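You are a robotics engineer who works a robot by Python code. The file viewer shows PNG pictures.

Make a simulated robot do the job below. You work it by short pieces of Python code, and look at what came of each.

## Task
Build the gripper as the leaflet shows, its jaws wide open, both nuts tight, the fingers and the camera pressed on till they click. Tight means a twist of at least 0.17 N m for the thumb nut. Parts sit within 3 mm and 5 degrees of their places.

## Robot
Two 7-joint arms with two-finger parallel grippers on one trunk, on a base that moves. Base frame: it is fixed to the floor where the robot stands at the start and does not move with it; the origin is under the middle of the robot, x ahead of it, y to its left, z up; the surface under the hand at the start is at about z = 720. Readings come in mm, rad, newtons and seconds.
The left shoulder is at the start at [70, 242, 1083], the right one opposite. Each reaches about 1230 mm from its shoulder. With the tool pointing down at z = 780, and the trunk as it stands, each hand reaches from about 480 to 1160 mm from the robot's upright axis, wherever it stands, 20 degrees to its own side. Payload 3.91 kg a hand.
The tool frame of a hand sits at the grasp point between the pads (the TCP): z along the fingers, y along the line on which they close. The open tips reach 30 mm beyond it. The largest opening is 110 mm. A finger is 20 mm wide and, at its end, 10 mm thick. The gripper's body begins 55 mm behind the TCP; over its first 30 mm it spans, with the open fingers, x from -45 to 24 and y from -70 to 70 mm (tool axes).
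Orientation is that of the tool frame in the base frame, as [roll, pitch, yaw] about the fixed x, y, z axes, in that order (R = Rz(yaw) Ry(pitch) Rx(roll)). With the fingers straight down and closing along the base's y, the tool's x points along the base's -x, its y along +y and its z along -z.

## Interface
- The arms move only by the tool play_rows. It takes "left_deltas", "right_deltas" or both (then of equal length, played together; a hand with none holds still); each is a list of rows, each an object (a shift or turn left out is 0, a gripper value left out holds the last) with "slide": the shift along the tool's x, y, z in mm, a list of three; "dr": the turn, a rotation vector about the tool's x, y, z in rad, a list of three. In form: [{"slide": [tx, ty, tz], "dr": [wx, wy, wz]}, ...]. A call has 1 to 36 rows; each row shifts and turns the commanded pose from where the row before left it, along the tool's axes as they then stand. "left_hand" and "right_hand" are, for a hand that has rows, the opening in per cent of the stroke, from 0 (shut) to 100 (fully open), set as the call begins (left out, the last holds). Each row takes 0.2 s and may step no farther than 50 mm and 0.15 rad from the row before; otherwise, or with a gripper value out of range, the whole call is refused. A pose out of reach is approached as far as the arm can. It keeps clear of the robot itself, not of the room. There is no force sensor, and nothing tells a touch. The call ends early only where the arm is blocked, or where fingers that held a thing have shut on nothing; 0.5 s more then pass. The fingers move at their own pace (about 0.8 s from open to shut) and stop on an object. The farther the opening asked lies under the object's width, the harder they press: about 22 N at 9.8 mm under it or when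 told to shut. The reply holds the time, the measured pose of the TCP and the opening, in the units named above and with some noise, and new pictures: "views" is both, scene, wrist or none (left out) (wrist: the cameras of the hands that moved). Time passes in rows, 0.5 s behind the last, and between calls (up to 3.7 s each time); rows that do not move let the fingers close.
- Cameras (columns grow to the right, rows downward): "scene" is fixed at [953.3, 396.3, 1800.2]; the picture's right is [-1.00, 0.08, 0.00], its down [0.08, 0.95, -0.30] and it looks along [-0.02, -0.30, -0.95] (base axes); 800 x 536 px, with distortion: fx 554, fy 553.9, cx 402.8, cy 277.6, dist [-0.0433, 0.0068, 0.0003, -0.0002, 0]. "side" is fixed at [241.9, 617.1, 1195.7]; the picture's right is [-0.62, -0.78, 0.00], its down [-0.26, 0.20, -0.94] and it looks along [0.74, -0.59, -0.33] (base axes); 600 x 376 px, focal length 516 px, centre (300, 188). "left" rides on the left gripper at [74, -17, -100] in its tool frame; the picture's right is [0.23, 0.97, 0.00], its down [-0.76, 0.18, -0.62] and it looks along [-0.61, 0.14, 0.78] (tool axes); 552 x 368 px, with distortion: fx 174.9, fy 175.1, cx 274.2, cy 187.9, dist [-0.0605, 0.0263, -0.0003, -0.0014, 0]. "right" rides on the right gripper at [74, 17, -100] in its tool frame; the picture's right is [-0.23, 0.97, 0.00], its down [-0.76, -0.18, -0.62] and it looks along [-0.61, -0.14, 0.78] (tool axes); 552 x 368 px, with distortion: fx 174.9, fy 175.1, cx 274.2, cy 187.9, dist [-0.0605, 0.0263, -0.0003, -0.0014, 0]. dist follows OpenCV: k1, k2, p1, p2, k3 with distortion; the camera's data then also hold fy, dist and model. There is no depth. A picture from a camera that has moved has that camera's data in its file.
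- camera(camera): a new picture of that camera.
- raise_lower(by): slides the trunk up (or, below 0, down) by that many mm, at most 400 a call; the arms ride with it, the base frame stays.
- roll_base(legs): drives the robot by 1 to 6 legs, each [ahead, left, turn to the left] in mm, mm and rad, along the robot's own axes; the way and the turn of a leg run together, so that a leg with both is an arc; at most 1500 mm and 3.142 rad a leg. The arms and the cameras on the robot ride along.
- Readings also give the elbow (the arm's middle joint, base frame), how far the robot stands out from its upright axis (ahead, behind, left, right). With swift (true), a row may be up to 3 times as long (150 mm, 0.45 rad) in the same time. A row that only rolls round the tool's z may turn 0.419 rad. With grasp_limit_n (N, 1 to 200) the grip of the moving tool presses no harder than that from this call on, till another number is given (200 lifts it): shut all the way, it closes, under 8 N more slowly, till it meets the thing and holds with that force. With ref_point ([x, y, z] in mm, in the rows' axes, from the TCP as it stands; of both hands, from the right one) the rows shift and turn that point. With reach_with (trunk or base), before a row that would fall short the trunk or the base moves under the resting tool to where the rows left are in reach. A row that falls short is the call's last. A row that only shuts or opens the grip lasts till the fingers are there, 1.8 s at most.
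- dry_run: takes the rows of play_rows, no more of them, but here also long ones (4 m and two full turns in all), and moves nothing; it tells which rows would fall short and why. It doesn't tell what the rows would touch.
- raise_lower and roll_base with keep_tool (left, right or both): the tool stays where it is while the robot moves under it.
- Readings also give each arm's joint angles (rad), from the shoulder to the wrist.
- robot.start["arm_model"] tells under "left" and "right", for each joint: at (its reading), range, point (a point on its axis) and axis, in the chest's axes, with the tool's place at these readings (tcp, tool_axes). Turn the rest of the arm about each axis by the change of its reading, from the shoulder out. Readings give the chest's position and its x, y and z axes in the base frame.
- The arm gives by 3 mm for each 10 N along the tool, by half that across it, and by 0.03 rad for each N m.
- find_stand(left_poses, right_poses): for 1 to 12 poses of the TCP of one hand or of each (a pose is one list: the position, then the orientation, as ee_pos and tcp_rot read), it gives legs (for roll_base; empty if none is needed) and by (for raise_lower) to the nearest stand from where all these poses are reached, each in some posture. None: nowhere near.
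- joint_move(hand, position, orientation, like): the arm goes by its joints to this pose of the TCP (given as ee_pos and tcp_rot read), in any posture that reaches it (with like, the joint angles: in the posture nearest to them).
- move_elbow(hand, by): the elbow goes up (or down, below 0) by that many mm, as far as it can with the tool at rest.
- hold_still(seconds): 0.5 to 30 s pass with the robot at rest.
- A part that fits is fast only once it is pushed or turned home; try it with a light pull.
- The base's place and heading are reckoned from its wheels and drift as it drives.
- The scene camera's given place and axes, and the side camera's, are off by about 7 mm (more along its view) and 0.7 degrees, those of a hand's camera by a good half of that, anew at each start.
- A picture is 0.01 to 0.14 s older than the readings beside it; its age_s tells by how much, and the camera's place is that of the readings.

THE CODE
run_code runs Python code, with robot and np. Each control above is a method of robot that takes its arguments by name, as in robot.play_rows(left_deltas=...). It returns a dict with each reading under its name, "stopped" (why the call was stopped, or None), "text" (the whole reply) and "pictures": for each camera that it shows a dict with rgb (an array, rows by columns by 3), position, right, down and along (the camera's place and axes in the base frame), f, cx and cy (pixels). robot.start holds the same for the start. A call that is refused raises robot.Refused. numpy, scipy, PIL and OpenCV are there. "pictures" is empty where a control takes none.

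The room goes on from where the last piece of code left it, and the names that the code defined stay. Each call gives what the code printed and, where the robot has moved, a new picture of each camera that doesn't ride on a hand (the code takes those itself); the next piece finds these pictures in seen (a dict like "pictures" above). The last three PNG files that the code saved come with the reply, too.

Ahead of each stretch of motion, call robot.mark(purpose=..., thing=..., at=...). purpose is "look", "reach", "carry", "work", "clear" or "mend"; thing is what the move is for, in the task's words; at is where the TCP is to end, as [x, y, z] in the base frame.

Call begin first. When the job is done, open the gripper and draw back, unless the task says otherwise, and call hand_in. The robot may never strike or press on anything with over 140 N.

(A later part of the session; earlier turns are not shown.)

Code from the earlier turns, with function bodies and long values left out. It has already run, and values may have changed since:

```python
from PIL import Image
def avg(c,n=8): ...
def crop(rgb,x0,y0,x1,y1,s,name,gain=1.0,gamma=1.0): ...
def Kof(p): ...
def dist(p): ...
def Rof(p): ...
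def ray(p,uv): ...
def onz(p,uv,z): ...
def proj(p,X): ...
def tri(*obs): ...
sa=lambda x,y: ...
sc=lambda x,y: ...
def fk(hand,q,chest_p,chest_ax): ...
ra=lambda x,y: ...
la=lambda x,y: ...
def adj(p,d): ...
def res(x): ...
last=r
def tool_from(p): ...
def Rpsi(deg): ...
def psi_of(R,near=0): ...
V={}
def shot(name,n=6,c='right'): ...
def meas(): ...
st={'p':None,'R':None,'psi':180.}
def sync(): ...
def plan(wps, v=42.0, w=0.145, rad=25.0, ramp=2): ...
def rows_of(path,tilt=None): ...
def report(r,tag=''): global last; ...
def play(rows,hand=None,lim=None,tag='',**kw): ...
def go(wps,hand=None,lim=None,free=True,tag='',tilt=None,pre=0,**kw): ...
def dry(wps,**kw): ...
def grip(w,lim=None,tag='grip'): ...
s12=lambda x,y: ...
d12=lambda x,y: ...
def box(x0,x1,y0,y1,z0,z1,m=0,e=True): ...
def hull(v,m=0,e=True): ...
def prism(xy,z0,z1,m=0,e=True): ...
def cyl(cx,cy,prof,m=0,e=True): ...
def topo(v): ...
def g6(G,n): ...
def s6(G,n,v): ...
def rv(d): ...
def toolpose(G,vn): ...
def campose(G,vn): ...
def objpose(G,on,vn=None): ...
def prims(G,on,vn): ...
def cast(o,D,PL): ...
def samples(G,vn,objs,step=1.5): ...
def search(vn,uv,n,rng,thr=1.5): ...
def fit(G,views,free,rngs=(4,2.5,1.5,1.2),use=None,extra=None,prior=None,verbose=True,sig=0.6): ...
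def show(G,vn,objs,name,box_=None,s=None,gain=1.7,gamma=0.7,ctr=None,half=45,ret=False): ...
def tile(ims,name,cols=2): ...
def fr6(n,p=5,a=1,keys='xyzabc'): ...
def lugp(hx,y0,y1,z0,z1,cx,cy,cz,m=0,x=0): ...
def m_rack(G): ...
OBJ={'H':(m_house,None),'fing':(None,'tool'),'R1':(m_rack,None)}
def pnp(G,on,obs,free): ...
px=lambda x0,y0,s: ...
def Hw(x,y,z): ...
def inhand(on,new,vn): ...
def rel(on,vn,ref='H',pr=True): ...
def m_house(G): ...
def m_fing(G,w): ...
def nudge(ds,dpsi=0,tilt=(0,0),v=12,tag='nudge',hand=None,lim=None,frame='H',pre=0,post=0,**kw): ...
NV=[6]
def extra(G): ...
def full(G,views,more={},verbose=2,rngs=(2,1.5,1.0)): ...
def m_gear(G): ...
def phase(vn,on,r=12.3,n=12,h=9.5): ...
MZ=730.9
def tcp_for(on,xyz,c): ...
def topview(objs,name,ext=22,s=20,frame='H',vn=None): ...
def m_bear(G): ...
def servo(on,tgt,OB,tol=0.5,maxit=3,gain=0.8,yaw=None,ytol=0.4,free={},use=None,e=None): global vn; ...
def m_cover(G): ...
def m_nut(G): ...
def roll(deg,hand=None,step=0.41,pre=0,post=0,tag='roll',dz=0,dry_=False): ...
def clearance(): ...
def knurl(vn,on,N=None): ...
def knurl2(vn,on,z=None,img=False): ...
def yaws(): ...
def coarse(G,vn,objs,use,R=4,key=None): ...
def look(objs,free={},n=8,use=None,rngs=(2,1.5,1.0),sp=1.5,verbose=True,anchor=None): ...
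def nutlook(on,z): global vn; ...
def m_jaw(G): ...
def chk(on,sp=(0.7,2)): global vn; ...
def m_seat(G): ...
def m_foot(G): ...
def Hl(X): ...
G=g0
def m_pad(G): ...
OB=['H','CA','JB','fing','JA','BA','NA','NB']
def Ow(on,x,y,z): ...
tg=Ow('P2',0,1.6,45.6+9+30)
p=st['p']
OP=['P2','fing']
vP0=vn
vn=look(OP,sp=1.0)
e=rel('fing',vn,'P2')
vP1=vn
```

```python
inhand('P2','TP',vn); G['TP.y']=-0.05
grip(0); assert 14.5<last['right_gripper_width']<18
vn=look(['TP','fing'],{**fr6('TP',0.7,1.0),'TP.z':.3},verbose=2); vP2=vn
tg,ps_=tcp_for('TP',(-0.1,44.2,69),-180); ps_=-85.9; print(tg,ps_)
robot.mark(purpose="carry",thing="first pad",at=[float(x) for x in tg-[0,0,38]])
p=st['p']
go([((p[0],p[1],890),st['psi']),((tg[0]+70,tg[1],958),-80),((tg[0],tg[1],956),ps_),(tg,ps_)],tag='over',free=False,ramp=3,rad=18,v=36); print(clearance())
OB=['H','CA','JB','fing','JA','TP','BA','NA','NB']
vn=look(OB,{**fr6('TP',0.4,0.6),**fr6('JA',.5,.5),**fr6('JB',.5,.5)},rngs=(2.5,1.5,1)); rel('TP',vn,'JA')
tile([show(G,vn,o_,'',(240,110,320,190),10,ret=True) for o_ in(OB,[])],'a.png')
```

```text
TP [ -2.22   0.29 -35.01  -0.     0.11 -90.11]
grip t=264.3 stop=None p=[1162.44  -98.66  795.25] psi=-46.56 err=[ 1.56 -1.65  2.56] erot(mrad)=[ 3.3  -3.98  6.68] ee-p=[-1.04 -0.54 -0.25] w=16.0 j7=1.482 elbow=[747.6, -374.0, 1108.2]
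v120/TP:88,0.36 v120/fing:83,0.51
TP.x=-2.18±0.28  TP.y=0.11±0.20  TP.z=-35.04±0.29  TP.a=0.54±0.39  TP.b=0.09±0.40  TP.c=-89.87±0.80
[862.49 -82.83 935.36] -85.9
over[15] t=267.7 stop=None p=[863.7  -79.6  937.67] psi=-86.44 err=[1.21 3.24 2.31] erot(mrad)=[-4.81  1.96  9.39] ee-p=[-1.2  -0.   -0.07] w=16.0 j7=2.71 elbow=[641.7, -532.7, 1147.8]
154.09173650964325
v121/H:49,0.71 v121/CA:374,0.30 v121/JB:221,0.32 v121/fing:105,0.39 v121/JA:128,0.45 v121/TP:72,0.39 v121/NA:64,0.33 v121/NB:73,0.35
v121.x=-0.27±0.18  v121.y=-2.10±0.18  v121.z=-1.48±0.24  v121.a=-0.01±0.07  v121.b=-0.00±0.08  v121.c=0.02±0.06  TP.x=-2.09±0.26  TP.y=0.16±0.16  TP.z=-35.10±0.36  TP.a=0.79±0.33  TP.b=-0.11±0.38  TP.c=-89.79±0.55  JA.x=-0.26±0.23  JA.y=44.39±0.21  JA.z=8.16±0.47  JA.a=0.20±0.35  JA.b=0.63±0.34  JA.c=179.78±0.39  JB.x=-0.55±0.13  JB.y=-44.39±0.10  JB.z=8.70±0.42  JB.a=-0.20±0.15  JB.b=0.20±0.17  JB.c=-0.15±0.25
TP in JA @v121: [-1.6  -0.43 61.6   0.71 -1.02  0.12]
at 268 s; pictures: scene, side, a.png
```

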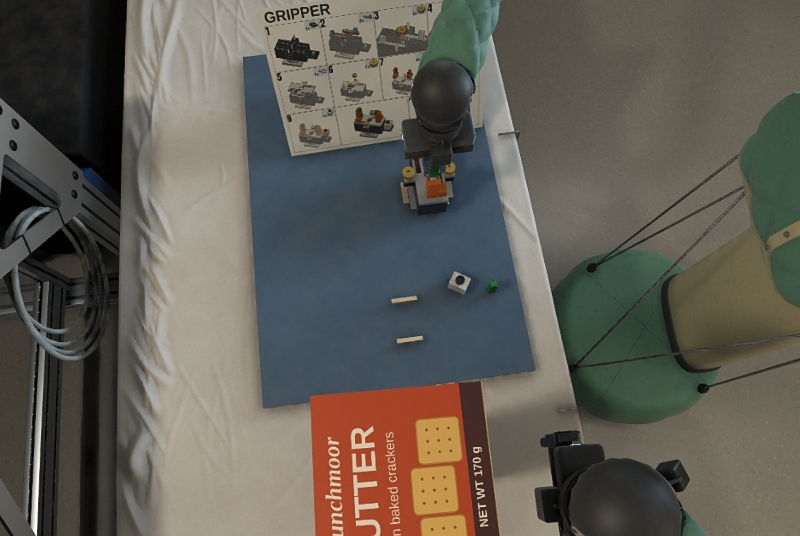

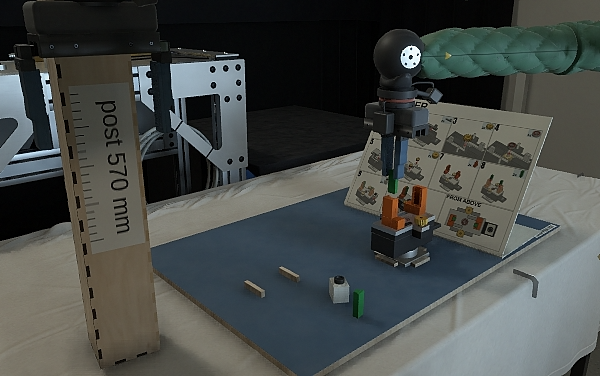

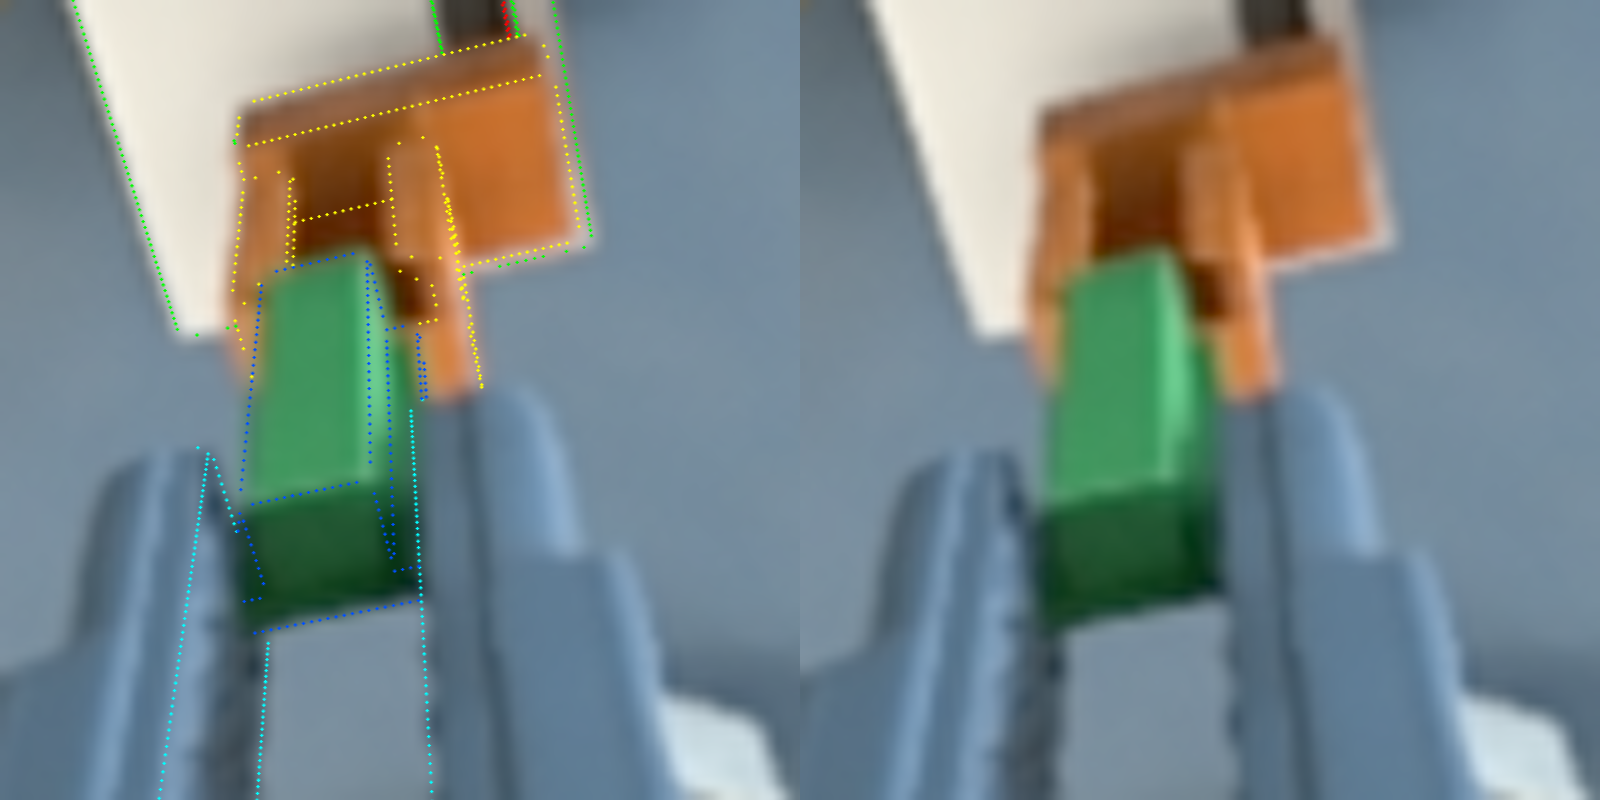

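```python
def padlook(J,free=False):
    global vn
    vn=look(OB,{**(fr6('TP',1,4) if free else {}),J+'.y':.3},rngs=(2.5,1.5,1),verbose=False); e=rel('TP',vn,J)
    print('   cmd bottom z %.2f'%(st['p'][2]-30+G['TP.z']-objpose(G,J)[0][2]),'in hand',g6(G,'TP')); return e
nudge([1.5,1.4,-4.0],0.0,tilt=(0,0.4),v=2.2,post=2,frame='JA'); e=padlook('JA')
tile([show(G,vn,o_,'',(250,115,305,170),12,ret=True) for o_ in(OB,[])],'a.png')
```

```text
nudge[4] t=269.0 stop=None p=[861.61 -84.49 933.22] psi=-86.39 err=[ 0.69 -0.14  1.87] erot(mrad)=[-1.67 -4.41  8.6 ] ee-p=[ 0.79  0.69 -1.02] w=16.0 j7=2.704 elbow=[637.5, -537.3, 1148.5]
TP in JA @v122: [-1.02  2.93 57.27  0.36 -0.42  0.18]
   cmd bottom z 56.77 in hand [ -2.09   0.16 -35.1    0.79  -0.11 -89.79]
at 269 s; pictures: scene, side, a.png
```

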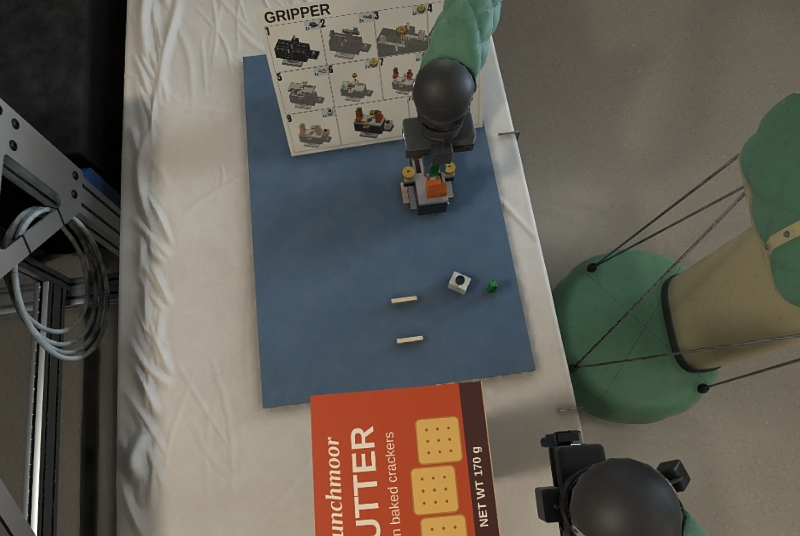

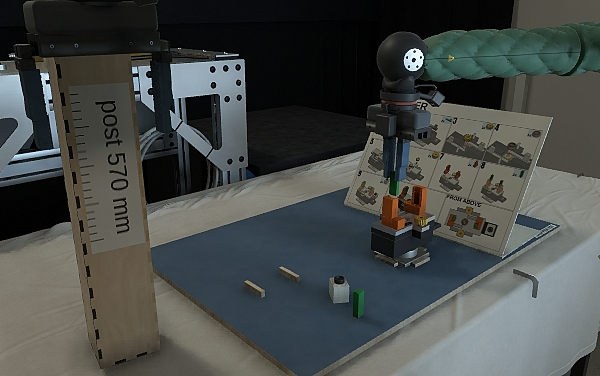

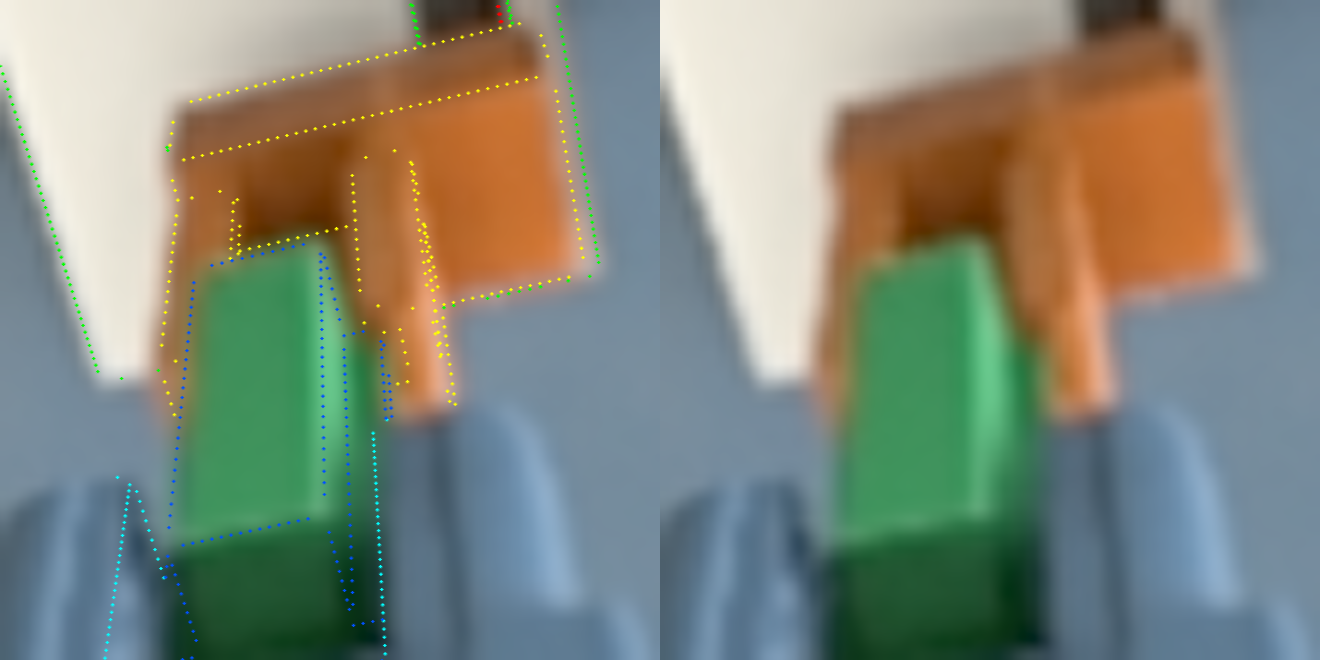

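```python
nudge([[0.9,-1.4,-0.3],[0.9,-1.4,-4.0]],0.0,v=1.1,post=2,frame='JA',rad=0.5); e=padlook('JA',True)
```

```text
nudge[6] t=270.7 stop=None p=[860.6  -81.71 928.82] psi=-86.31 err=[0.63 1.31 1.48] erot(mrad)=[-1.41 -6.99  7.15] ee-p=[-1.5  -0.49  0.78] w=16.0 j7=2.709 elbow=[633.2, -538.2, 1144.4]
TP in JA @v123: [ 1.19  0.77 53.72  0.97 -1.37  1.37]
   cmd bottom z 52.25 in hand [ -1.79  -0.21 -35.6    1.54  -1.12 -88.6 ]
at 271 s; pictures: scene, side
```

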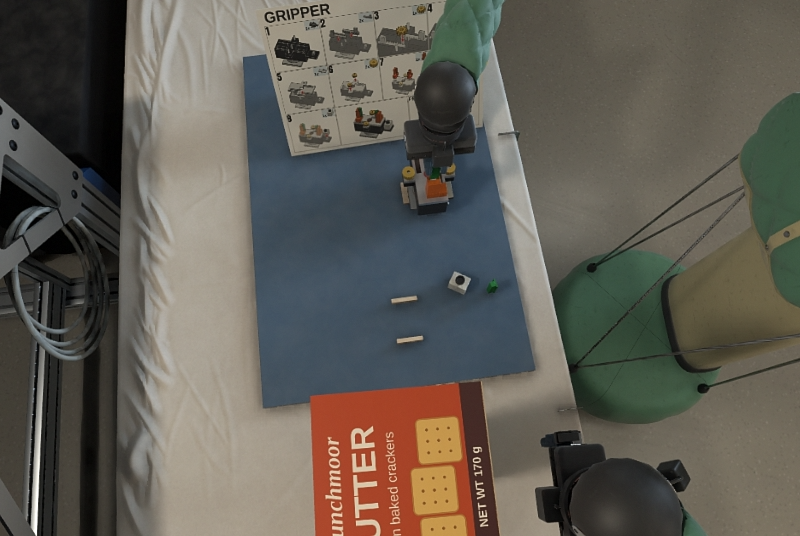

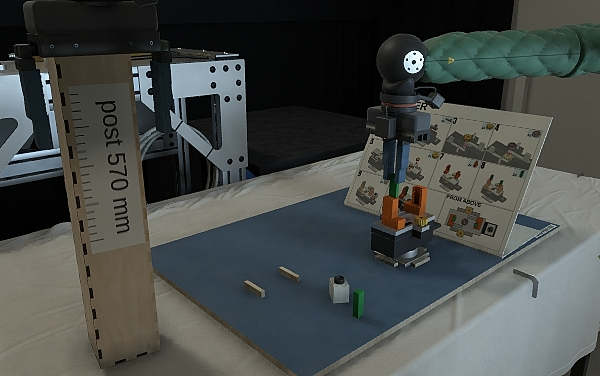

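```python
s6(G,'TP',[-2.0,0.05,-35.25,1.0,-0.4,-89.5])
nudge([[-0.5,-0.5,0],[-0.5,-0.5,-3.0]],0.0,v=1.1,post=1,frame='JA',rad=0.5); e=padlook('JA',True)
tile([show(G,vn,o_,'',(250,115,305,180),10,ret=True) for o_ in(OB,[])],'a.png')
```

```text
nudge[5] t=272.0 stop=None p=[859.94 -81.2  924.29] psi=-86.33 err=[-0.53  1.3  -0.05] erot(mrad)=[-0.46 -5.1   7.57] ee-p=[-0.74 -0.6   2.11] w=16.0 j7=2.709 elbow=[637.4, -537.6, 1141.4]
TP in JA @v124: [ 1.31  0.61 49.72  0.88 -1.62  1.75]
   cmd bottom z 49.29 in hand [ -1.87  -0.18 -35.57   1.41  -1.4  -88.13]
at 272 s; pictures: scene, side, a.png
```

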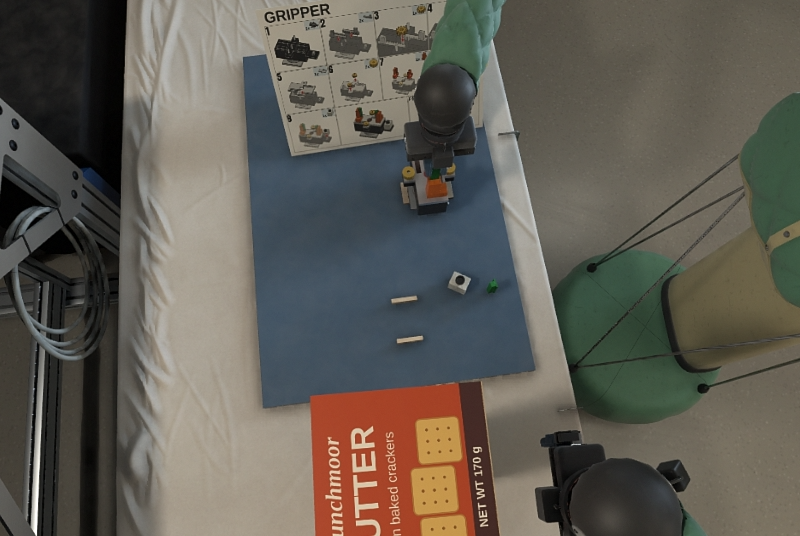

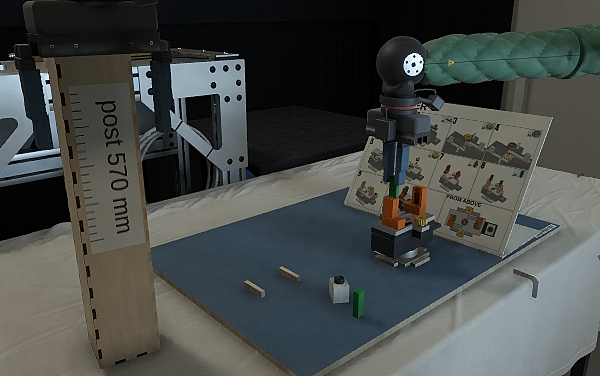

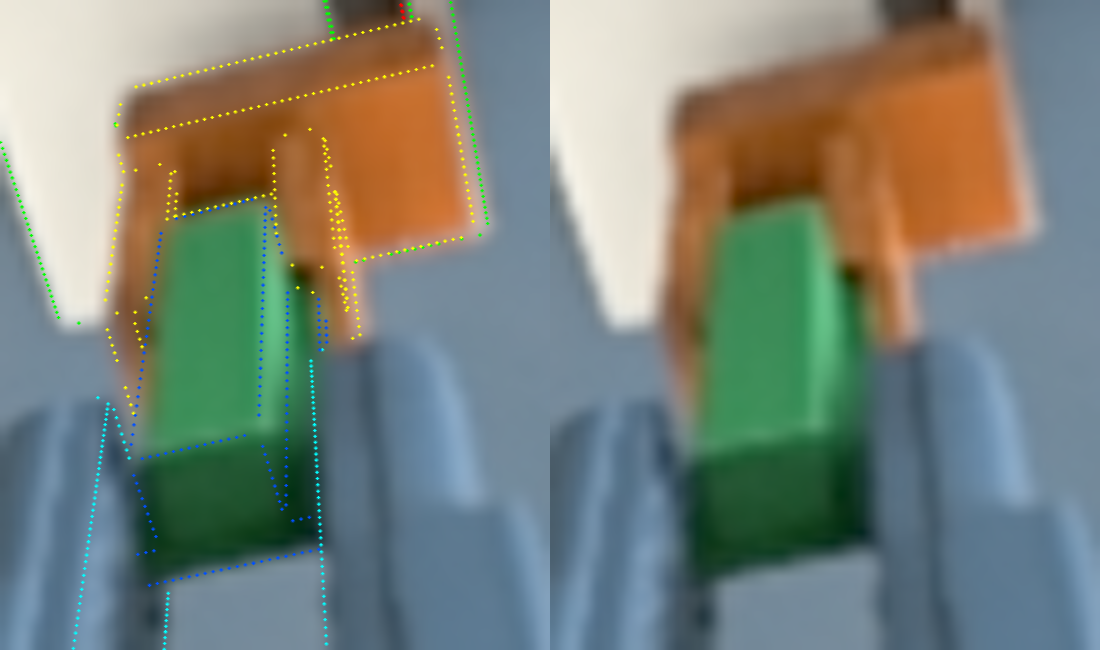

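```python
nudge([[-0.3,0.1,-2],[-0.3,0.2,-28.0]],0.0,v=4,post=1,frame='JA'); e=padlook('JA',True)
assert e[2]<27
robot.mark(purpose="clear",thing="first pad",at=[861,-82,925])
grip(27,tag='open')
OBJ['PA']=(m_pad,'JA'); s6(G,'PA',[0,0.4,17.5,0,0,0]); OB=['H','CA','JB','fing','JA','PA','BA','NA','NB']
vn=look(OB,{'PA.z':4,'PA.y':.3,'PA.x':.3,'JA.y':1,'JB.y':1},rngs=(3,2,1.5,1),verbose=2); shot('dd',6,'side'); V['dd']['with']=vn
tile([show(G,vn,OB,'',(240,110,320,190),8,ret=True),show(G,'dd',[],'',ctr='PA',half=30,s=11,ret=True)],'b.png')
```

```text
nudge[9] t=274.1 stop=None p=[860.77 -82.49 898.12] psi=-86.32 err=[-0.33  0.27  1.78] erot(mrad)=[-0.18 -4.09  7.46] ee-p=[ 0.53  0.39 -0.22] w=16.0 j7=2.7 elbow=[632.5, -532.1, 1135.0]
TP in JA @v125: [ 0.34  0.42 21.54  0.4  -1.76  2.48]
   cmd bottom z 21.24 in hand [ -2.4   -0.3  -35.62   0.79  -1.59 -87.46]
open t=275.0 stop=None p=[860.71 -82.17 896.03] psi=-86.31 err=[-0.4   0.59 -0.32] erot(mrad)=[-2.69 -3.43  7.21] ee-p=[ 0.19 -2.03  1.27] w=26.9 j7=2.7 elbow=[632.5, -535.3, 1135.0]
v126/H:50,0.71 v126/CA:387,0.30 v126/JB:272,0.30 v126/fing:118,0.35 v126/JA:149,0.45 v126/PA:68,0.26 v126/NA:76,0.33 v126/NB:73,0.36
PA.z=18.25±0.55  PA.y=0.30±0.26  PA.x=-0.03±0.12  JA.y=43.70±0.12  JB.y=-44.41±0.07
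at 275 s; pictures: scene, side, b.png
```

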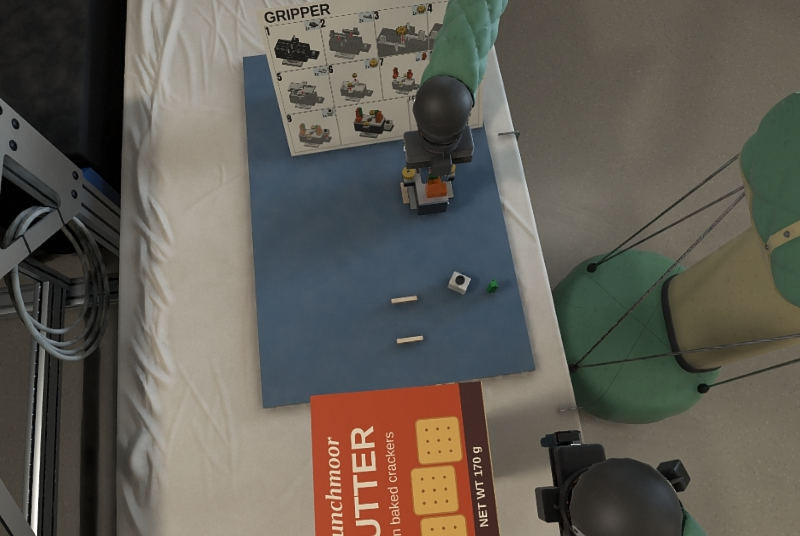

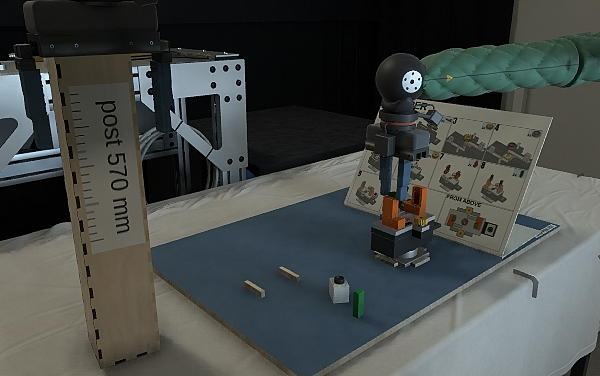

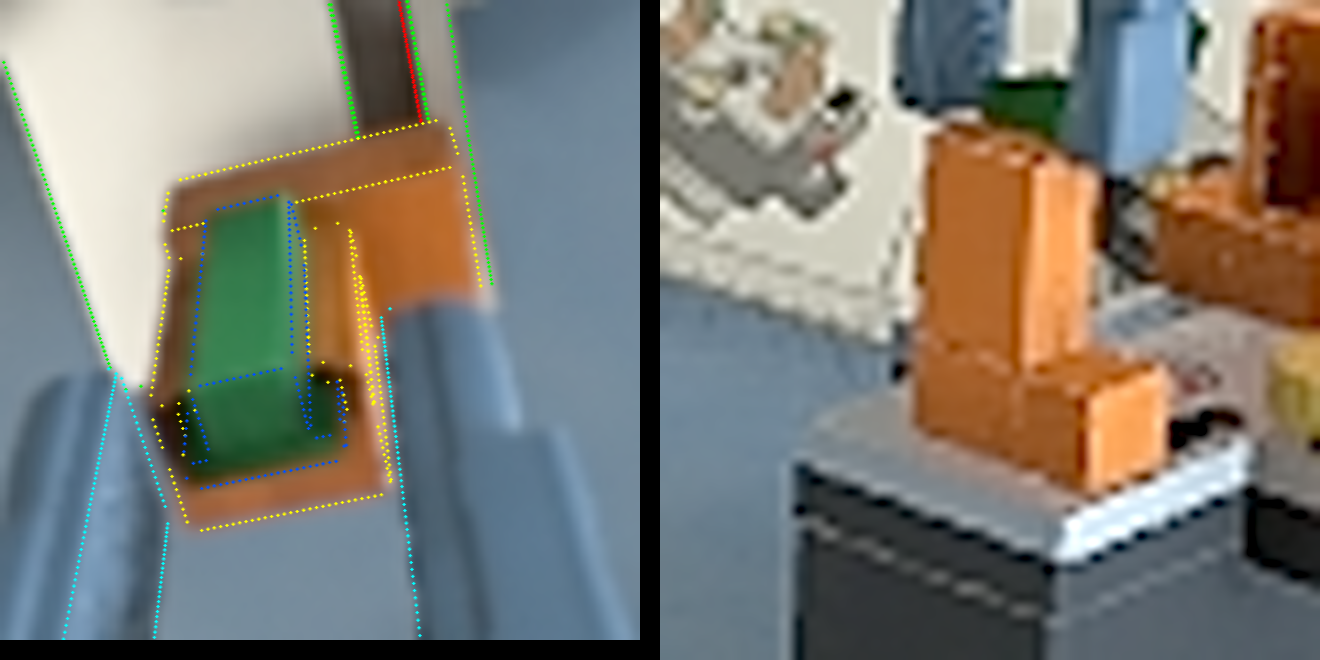

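```python
import inspect
q=avg('scene',8); V['sN']=q; crop(q['f32'],200,130,700,536,2.4,'a.png',1.3,0.8)
q=avg('side',8); V['dN']=q; crop(q['f32'],0,0,600,376,2,'b.png',1.3,0.8)
im=Image.open('leaf.png'); print(im.size); im.save('c.png')
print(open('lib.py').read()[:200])
```

```text
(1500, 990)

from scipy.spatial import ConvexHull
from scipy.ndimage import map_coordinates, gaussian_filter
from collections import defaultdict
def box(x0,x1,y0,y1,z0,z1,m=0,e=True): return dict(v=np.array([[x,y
at 275 s; pictures: a.png, b.png, c.png
```

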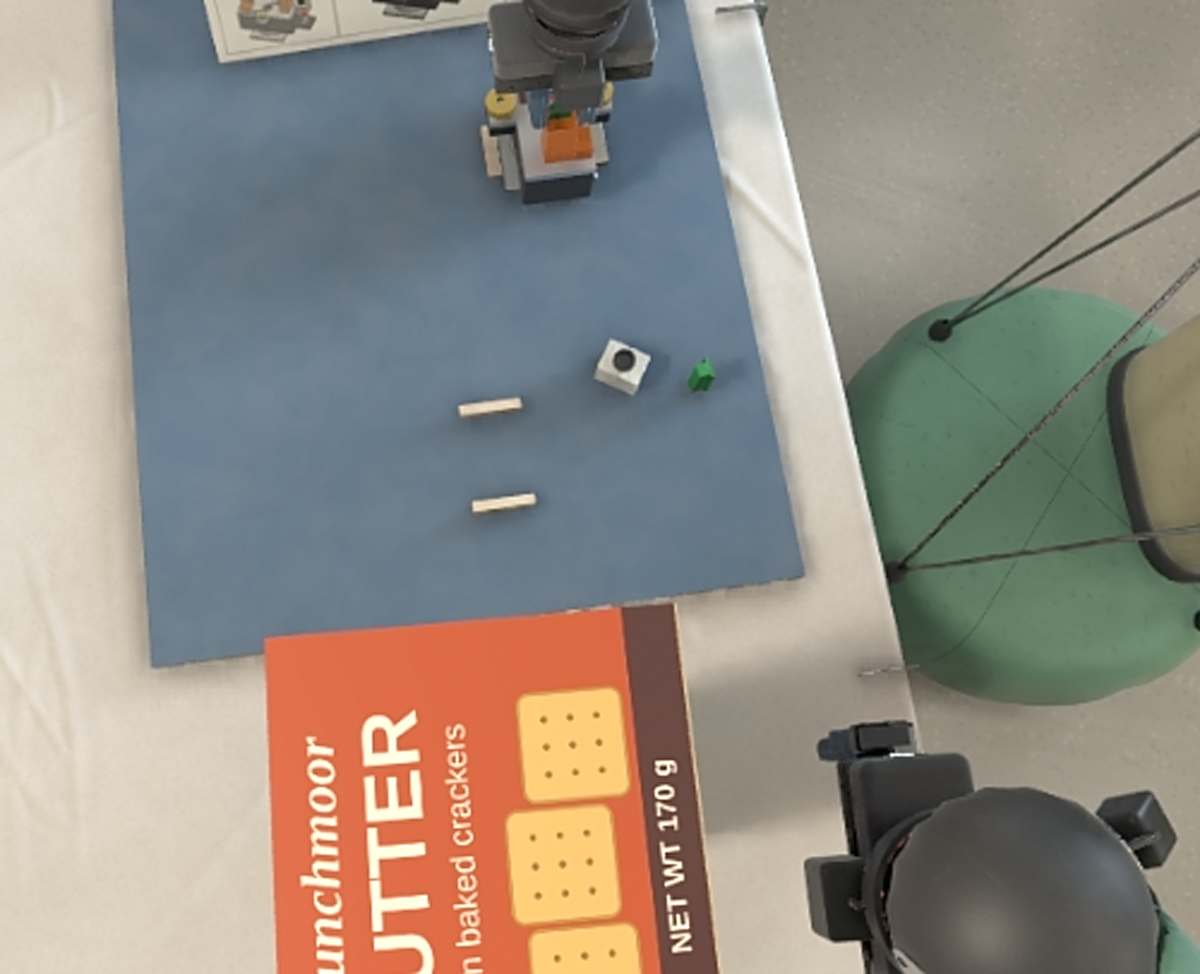

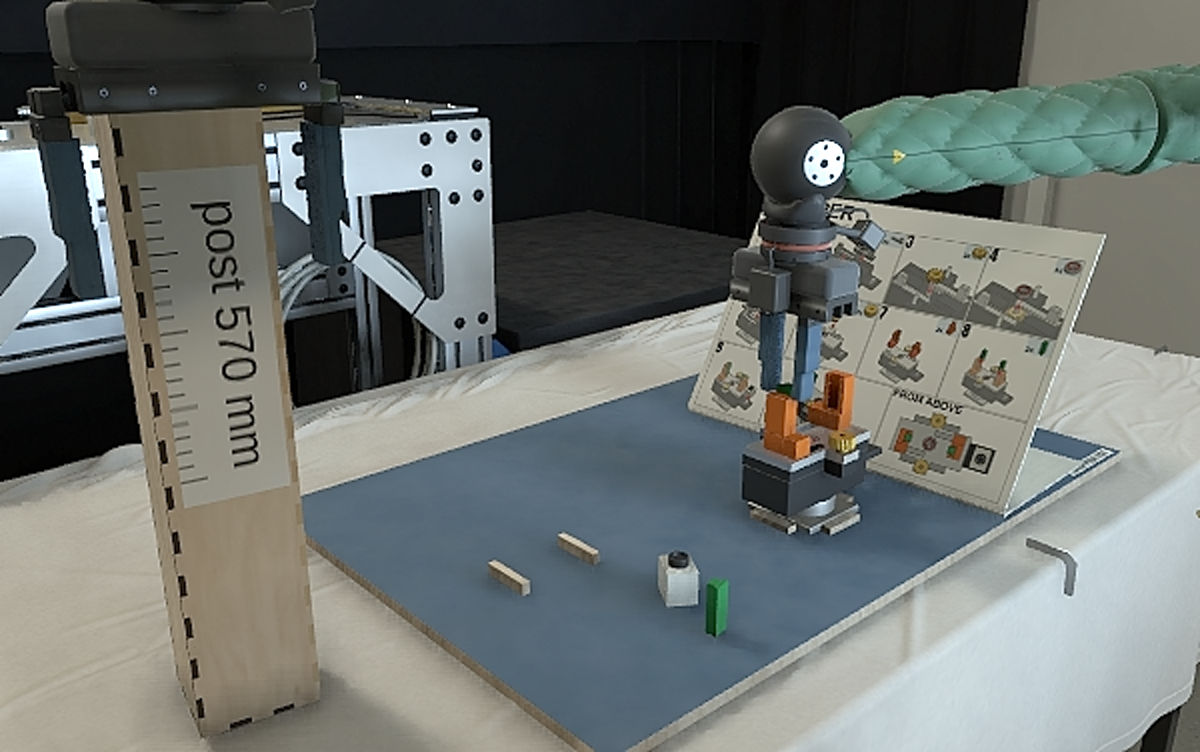

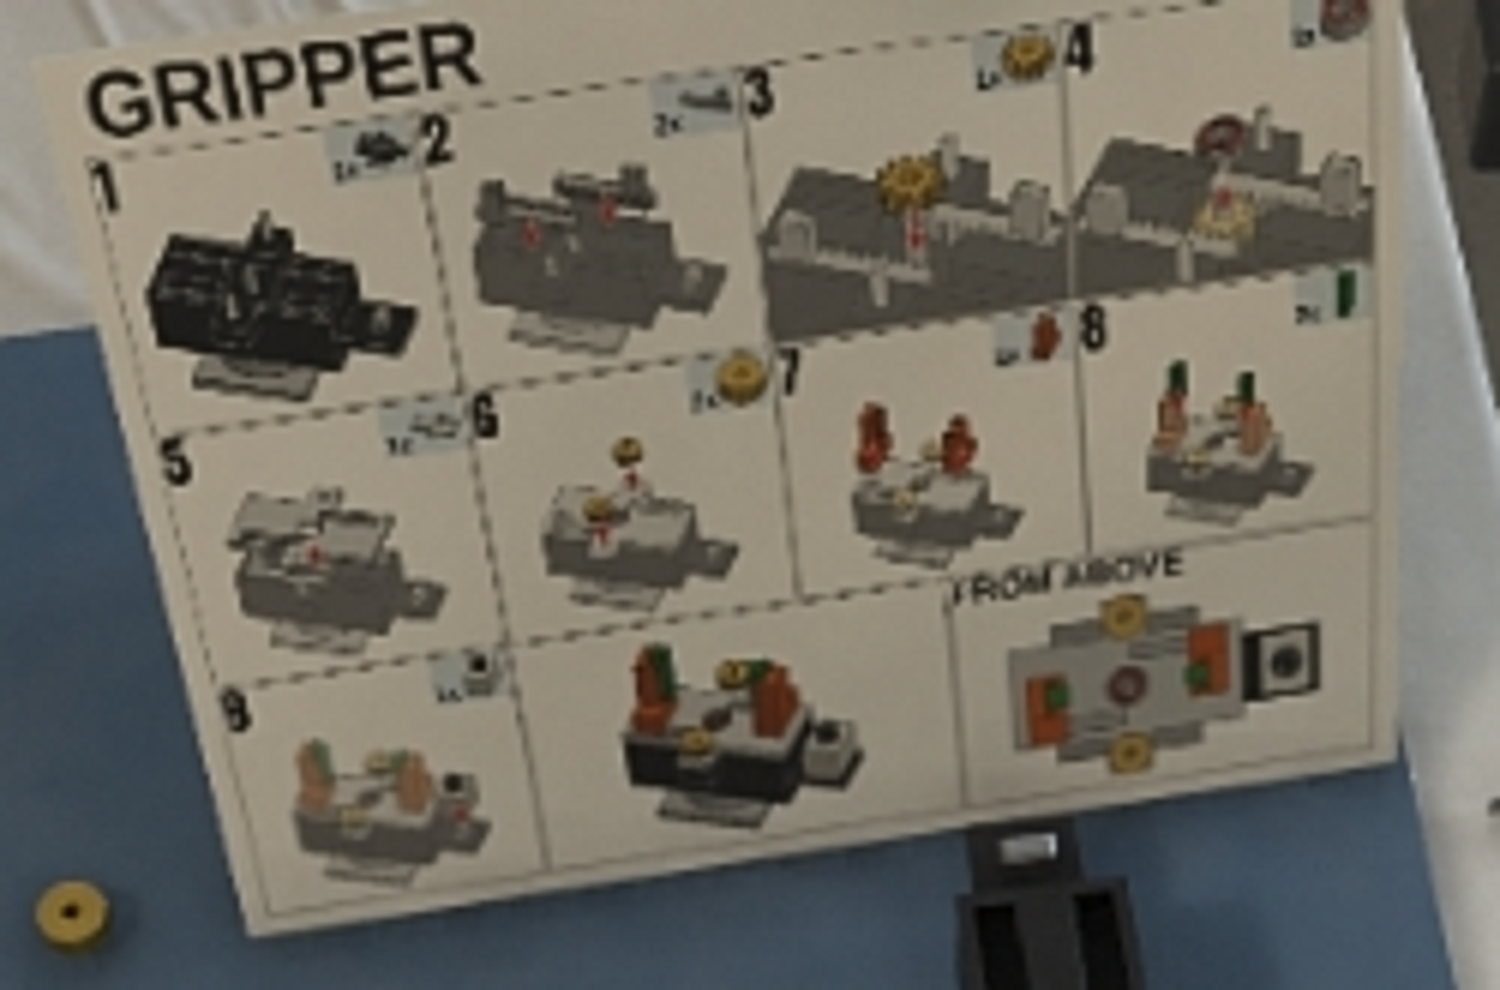

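```python
ps=G['P1.c']+90
tg=Ow('P1',0,1.6,0); print(tg,ps)
W=[(st['p']+[0,0,45],st['psi']),(np.r_[tg[:2]+[25,-45],915],ps-20),(np.r_[tg[:2],MZ+30+85],ps),(np.r_[tg[:2],MZ+30+56],ps)]
dry(W)
for q in plan(W,ramp=3): print(q)
```

```text
[754.92 100.09 730.9 ] 15.991805583420415
16 every row is in reach
[861.1  -82.76 906.49 -85.9 ]
[860.6  -81.9  926.68 -85.39]
[854.71 -71.91 937.4  -79.46]
[846.76 -58.4  936.69 -71.43]
[838.8  -44.9  934.11 -63.41]
[830.85 -31.39 931.53 -55.38]
[822.9  -17.88 928.95 -47.36]
[814.94  -4.37 926.37 -39.33]
[806.99   9.14 923.78 -31.31]
[799.03  22.64 921.2  -23.28]
[791.07  36.17 918.53 -15.26]
[782.85  50.25 912.79  -7.24]
[773.9   65.94 898.13   0.79]
[763.9   83.94 870.7    8.81]
[756.65  96.99 846.82  14.61]
[754.92 100.09 827.04  15.99]
[754.92 100.09 816.9   15.99]
at 275 s; pictures: scene, side
```

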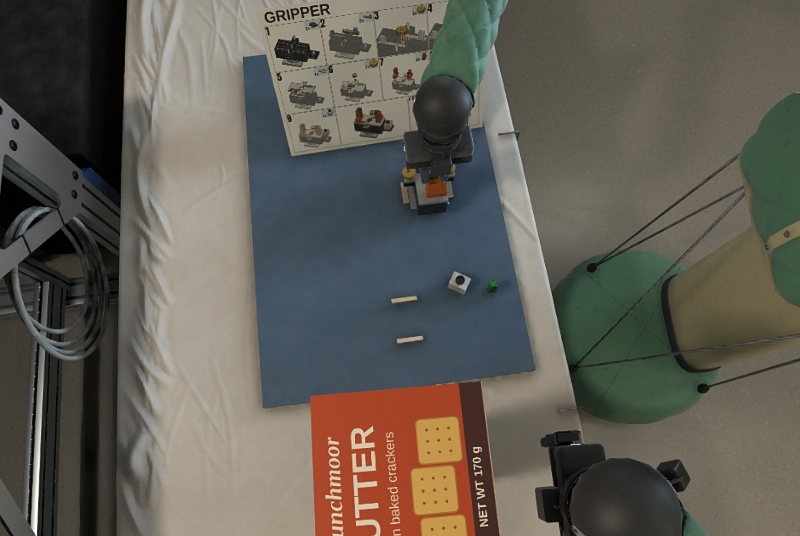

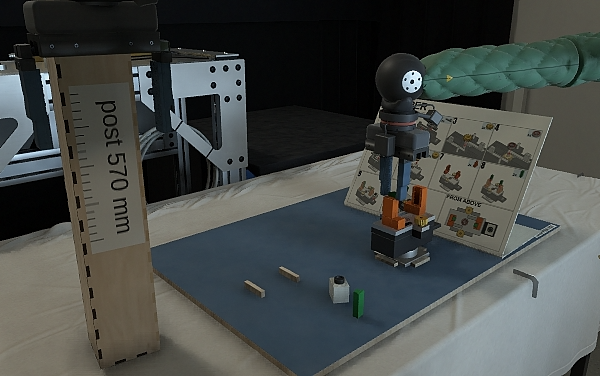

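```python
robot.mark(purpose='reach',thing='second pad',at=[float(x) for x in np.r_[tg[:2],MZ+30+35]])
W=[(st['p']+[0,0,45],st['psi']),(np.r_[tg[:2]+[25,-45],915],ps-20),(np.r_[tg[:2],MZ+30+85],ps),(np.r_[tg[:2],MZ+30+58],ps)]
go(W,free=False,ramp=3,tag='to P1')
NV[0]+=1; vn=f'v{NV[0]}'; shot(vn,8); print(vn)
show(G,vn,['P1','fing'],'a.png',(0,0,552,368),2.6)
```

```text
to P1[17] t=278.9 stop=None p=[756.62 101.52 818.39] psi=15.55 err=[ 1.69  1.42 -0.51] erot(mrad)=[ 0.53 -2.5   7.76] ee-p=[ 1.58 -0.02  0.31] w=26.9 j7=1.337 elbow=[733.2, -393.3, 1096.6]
v127
a.png v127 origin 0 0 scale 2.6
at 279 s; pictures: scene, side, a.png
```

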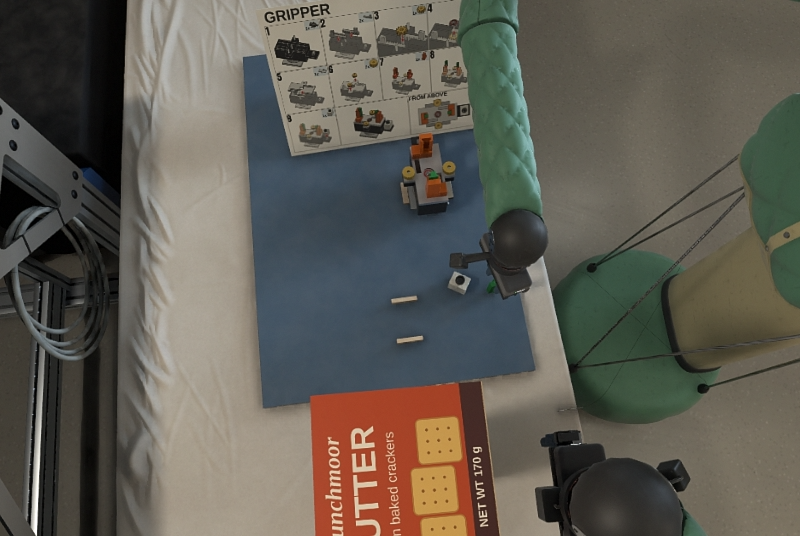

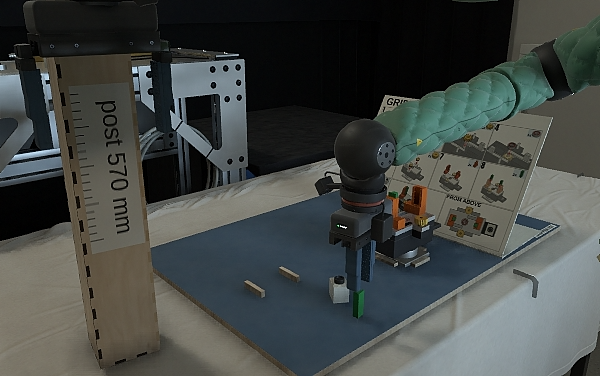

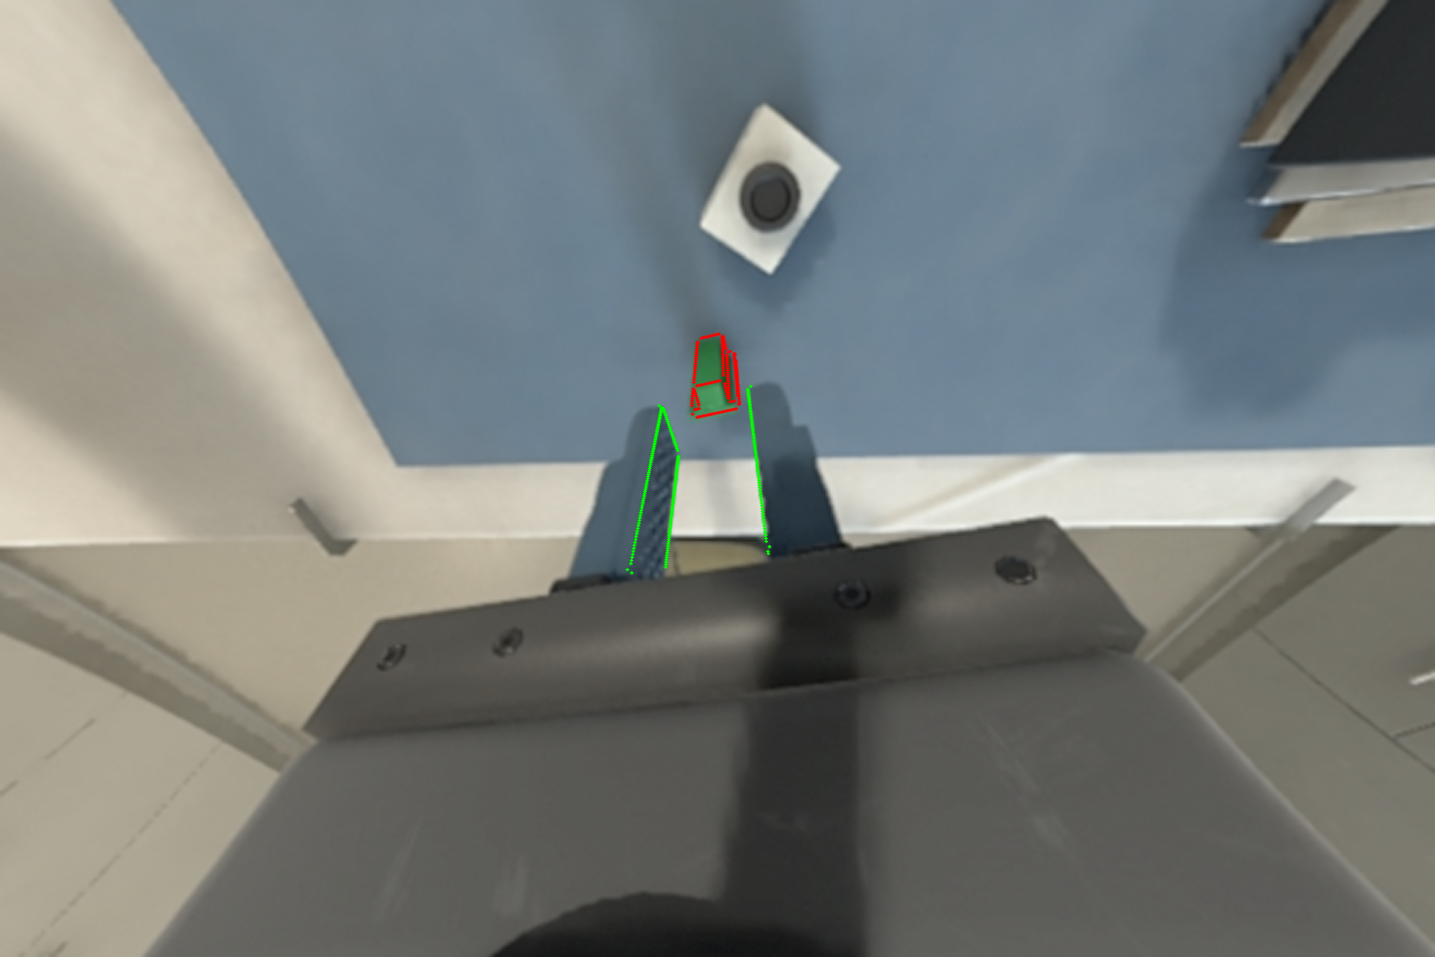

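```python
coarse(G,vn,['P1','fing'],['P1'])
fit(G,{vn:['P1','fing']},{**fr6(vn,1.5,0.08),vn+'.z':.5,vn+'.c':.3,'P1.c':3},rngs=(2,1.5,1),prior=fr6(vn,0,0))
print(g6(G,vn),g6(G,'P1')); e=rel('fing',vn,'P1')
a=show(G,vn,['P1','fing'],'a.png',(245,115,305,175),12,ret=True)
crop(V[vn]['f32'],245,115,305,175,12,'b.png',1.5,0.8)
crop(V[vn]['f32'],255,30,335,115,11,'c.png',1.0,1.0)
shot('d127',8,'side'); V['d127']['with']=vn; shot('s127',8,'scene')
```

```text
v127/P1:84,0.28 v127/fing:124,0.23
v127.x=1.37±0.29  v127.y=-0.88±0.16  v127.z=0.00±0.47  v127.a=0.00±0.08  v127.b=-0.00±0.08  v127.c=0.01±0.30  P1.c=-74.61±1.06
[ 1.37 -0.88  0.    0.   -0.    0.01] [753.38  99.65 730.9    0.     0.   -74.61]
fing in P1 @v127: [ 0.26  4.62 57.5   0.03  0.14 90.16]
at 279 s; pictures: b.png, c.png
```

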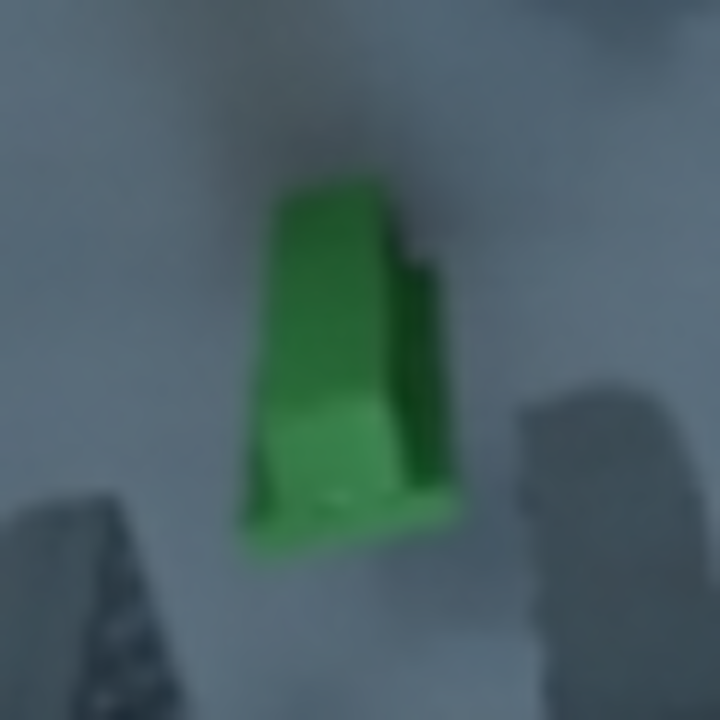

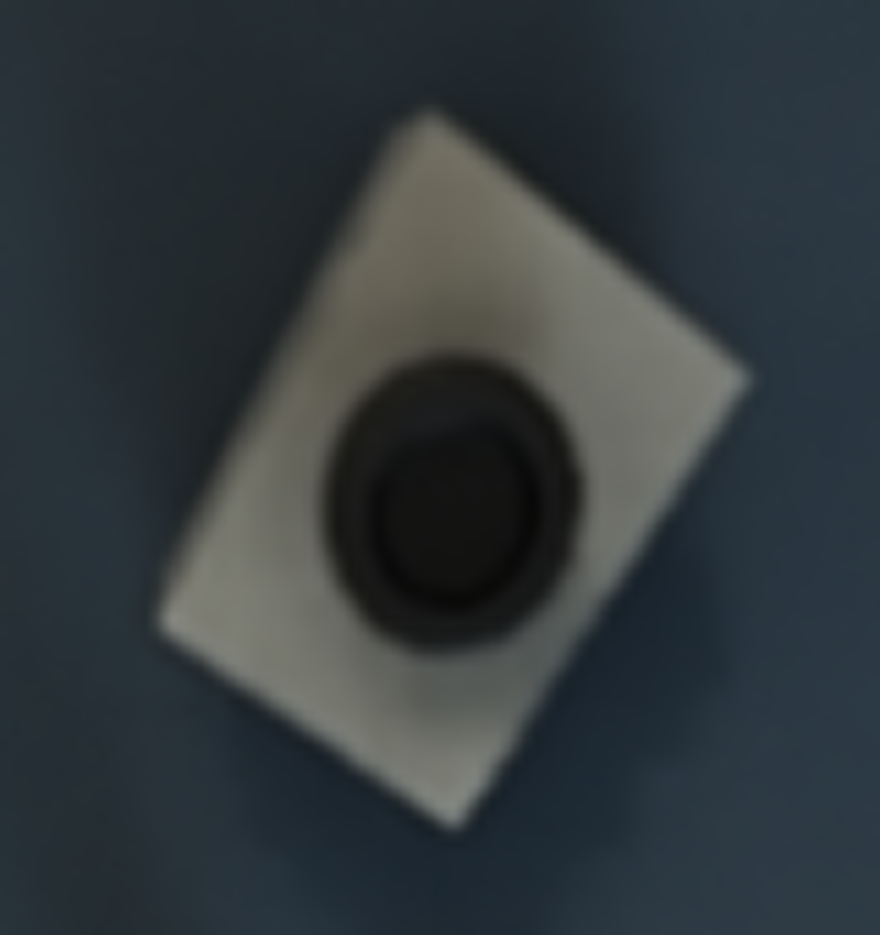

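```python
nudge([[-0.25,-2.7,-8],[-0.25,-2.7,-22.3]],dpsi=-0.15,v=9,frame='P1',tag='down P1')
vn=look(['P1','fing'],{'P1.c':2},anchor=['P1'],sp=1.2); print(g6(G,'P1')); e=rel('fing',vn,'P1')
show(G,vn,['P1','fing'],'a.png',(240,115,310,195),12)
```

```text
down P1[4] t=280.0 stop=None p=[754.06 100.02 796.14] psi=15.49 err=[ 1.81  0.4  -0.46] erot(mrad)=[-0.04 -3.19  6.13] ee-p=[-0.76  0.38  1.56] w=26.9 j7=1.333 elbow=[729.6, -393.4, 1082.9]
v128/P1:108,0.38 v128/fing:125,0.22
v128.x=0.30±0.43  v128.y=-0.82±0.13  v128.z=0.33±0.74  v128.a=-0.01±0.08  v128.b=-0.00±0.08  v128.c=-0.01±0.30  P1.c=-74.16±0.94
[753.38  99.65 730.9    0.     0.   -74.16]
fing in P1 @v128: [ 0.71  0.72 35.56 -0.01  0.18 89.64]
a.png v128 origin 240 115 scale 12
at 280 s; pictures: scene, side, a.png
```

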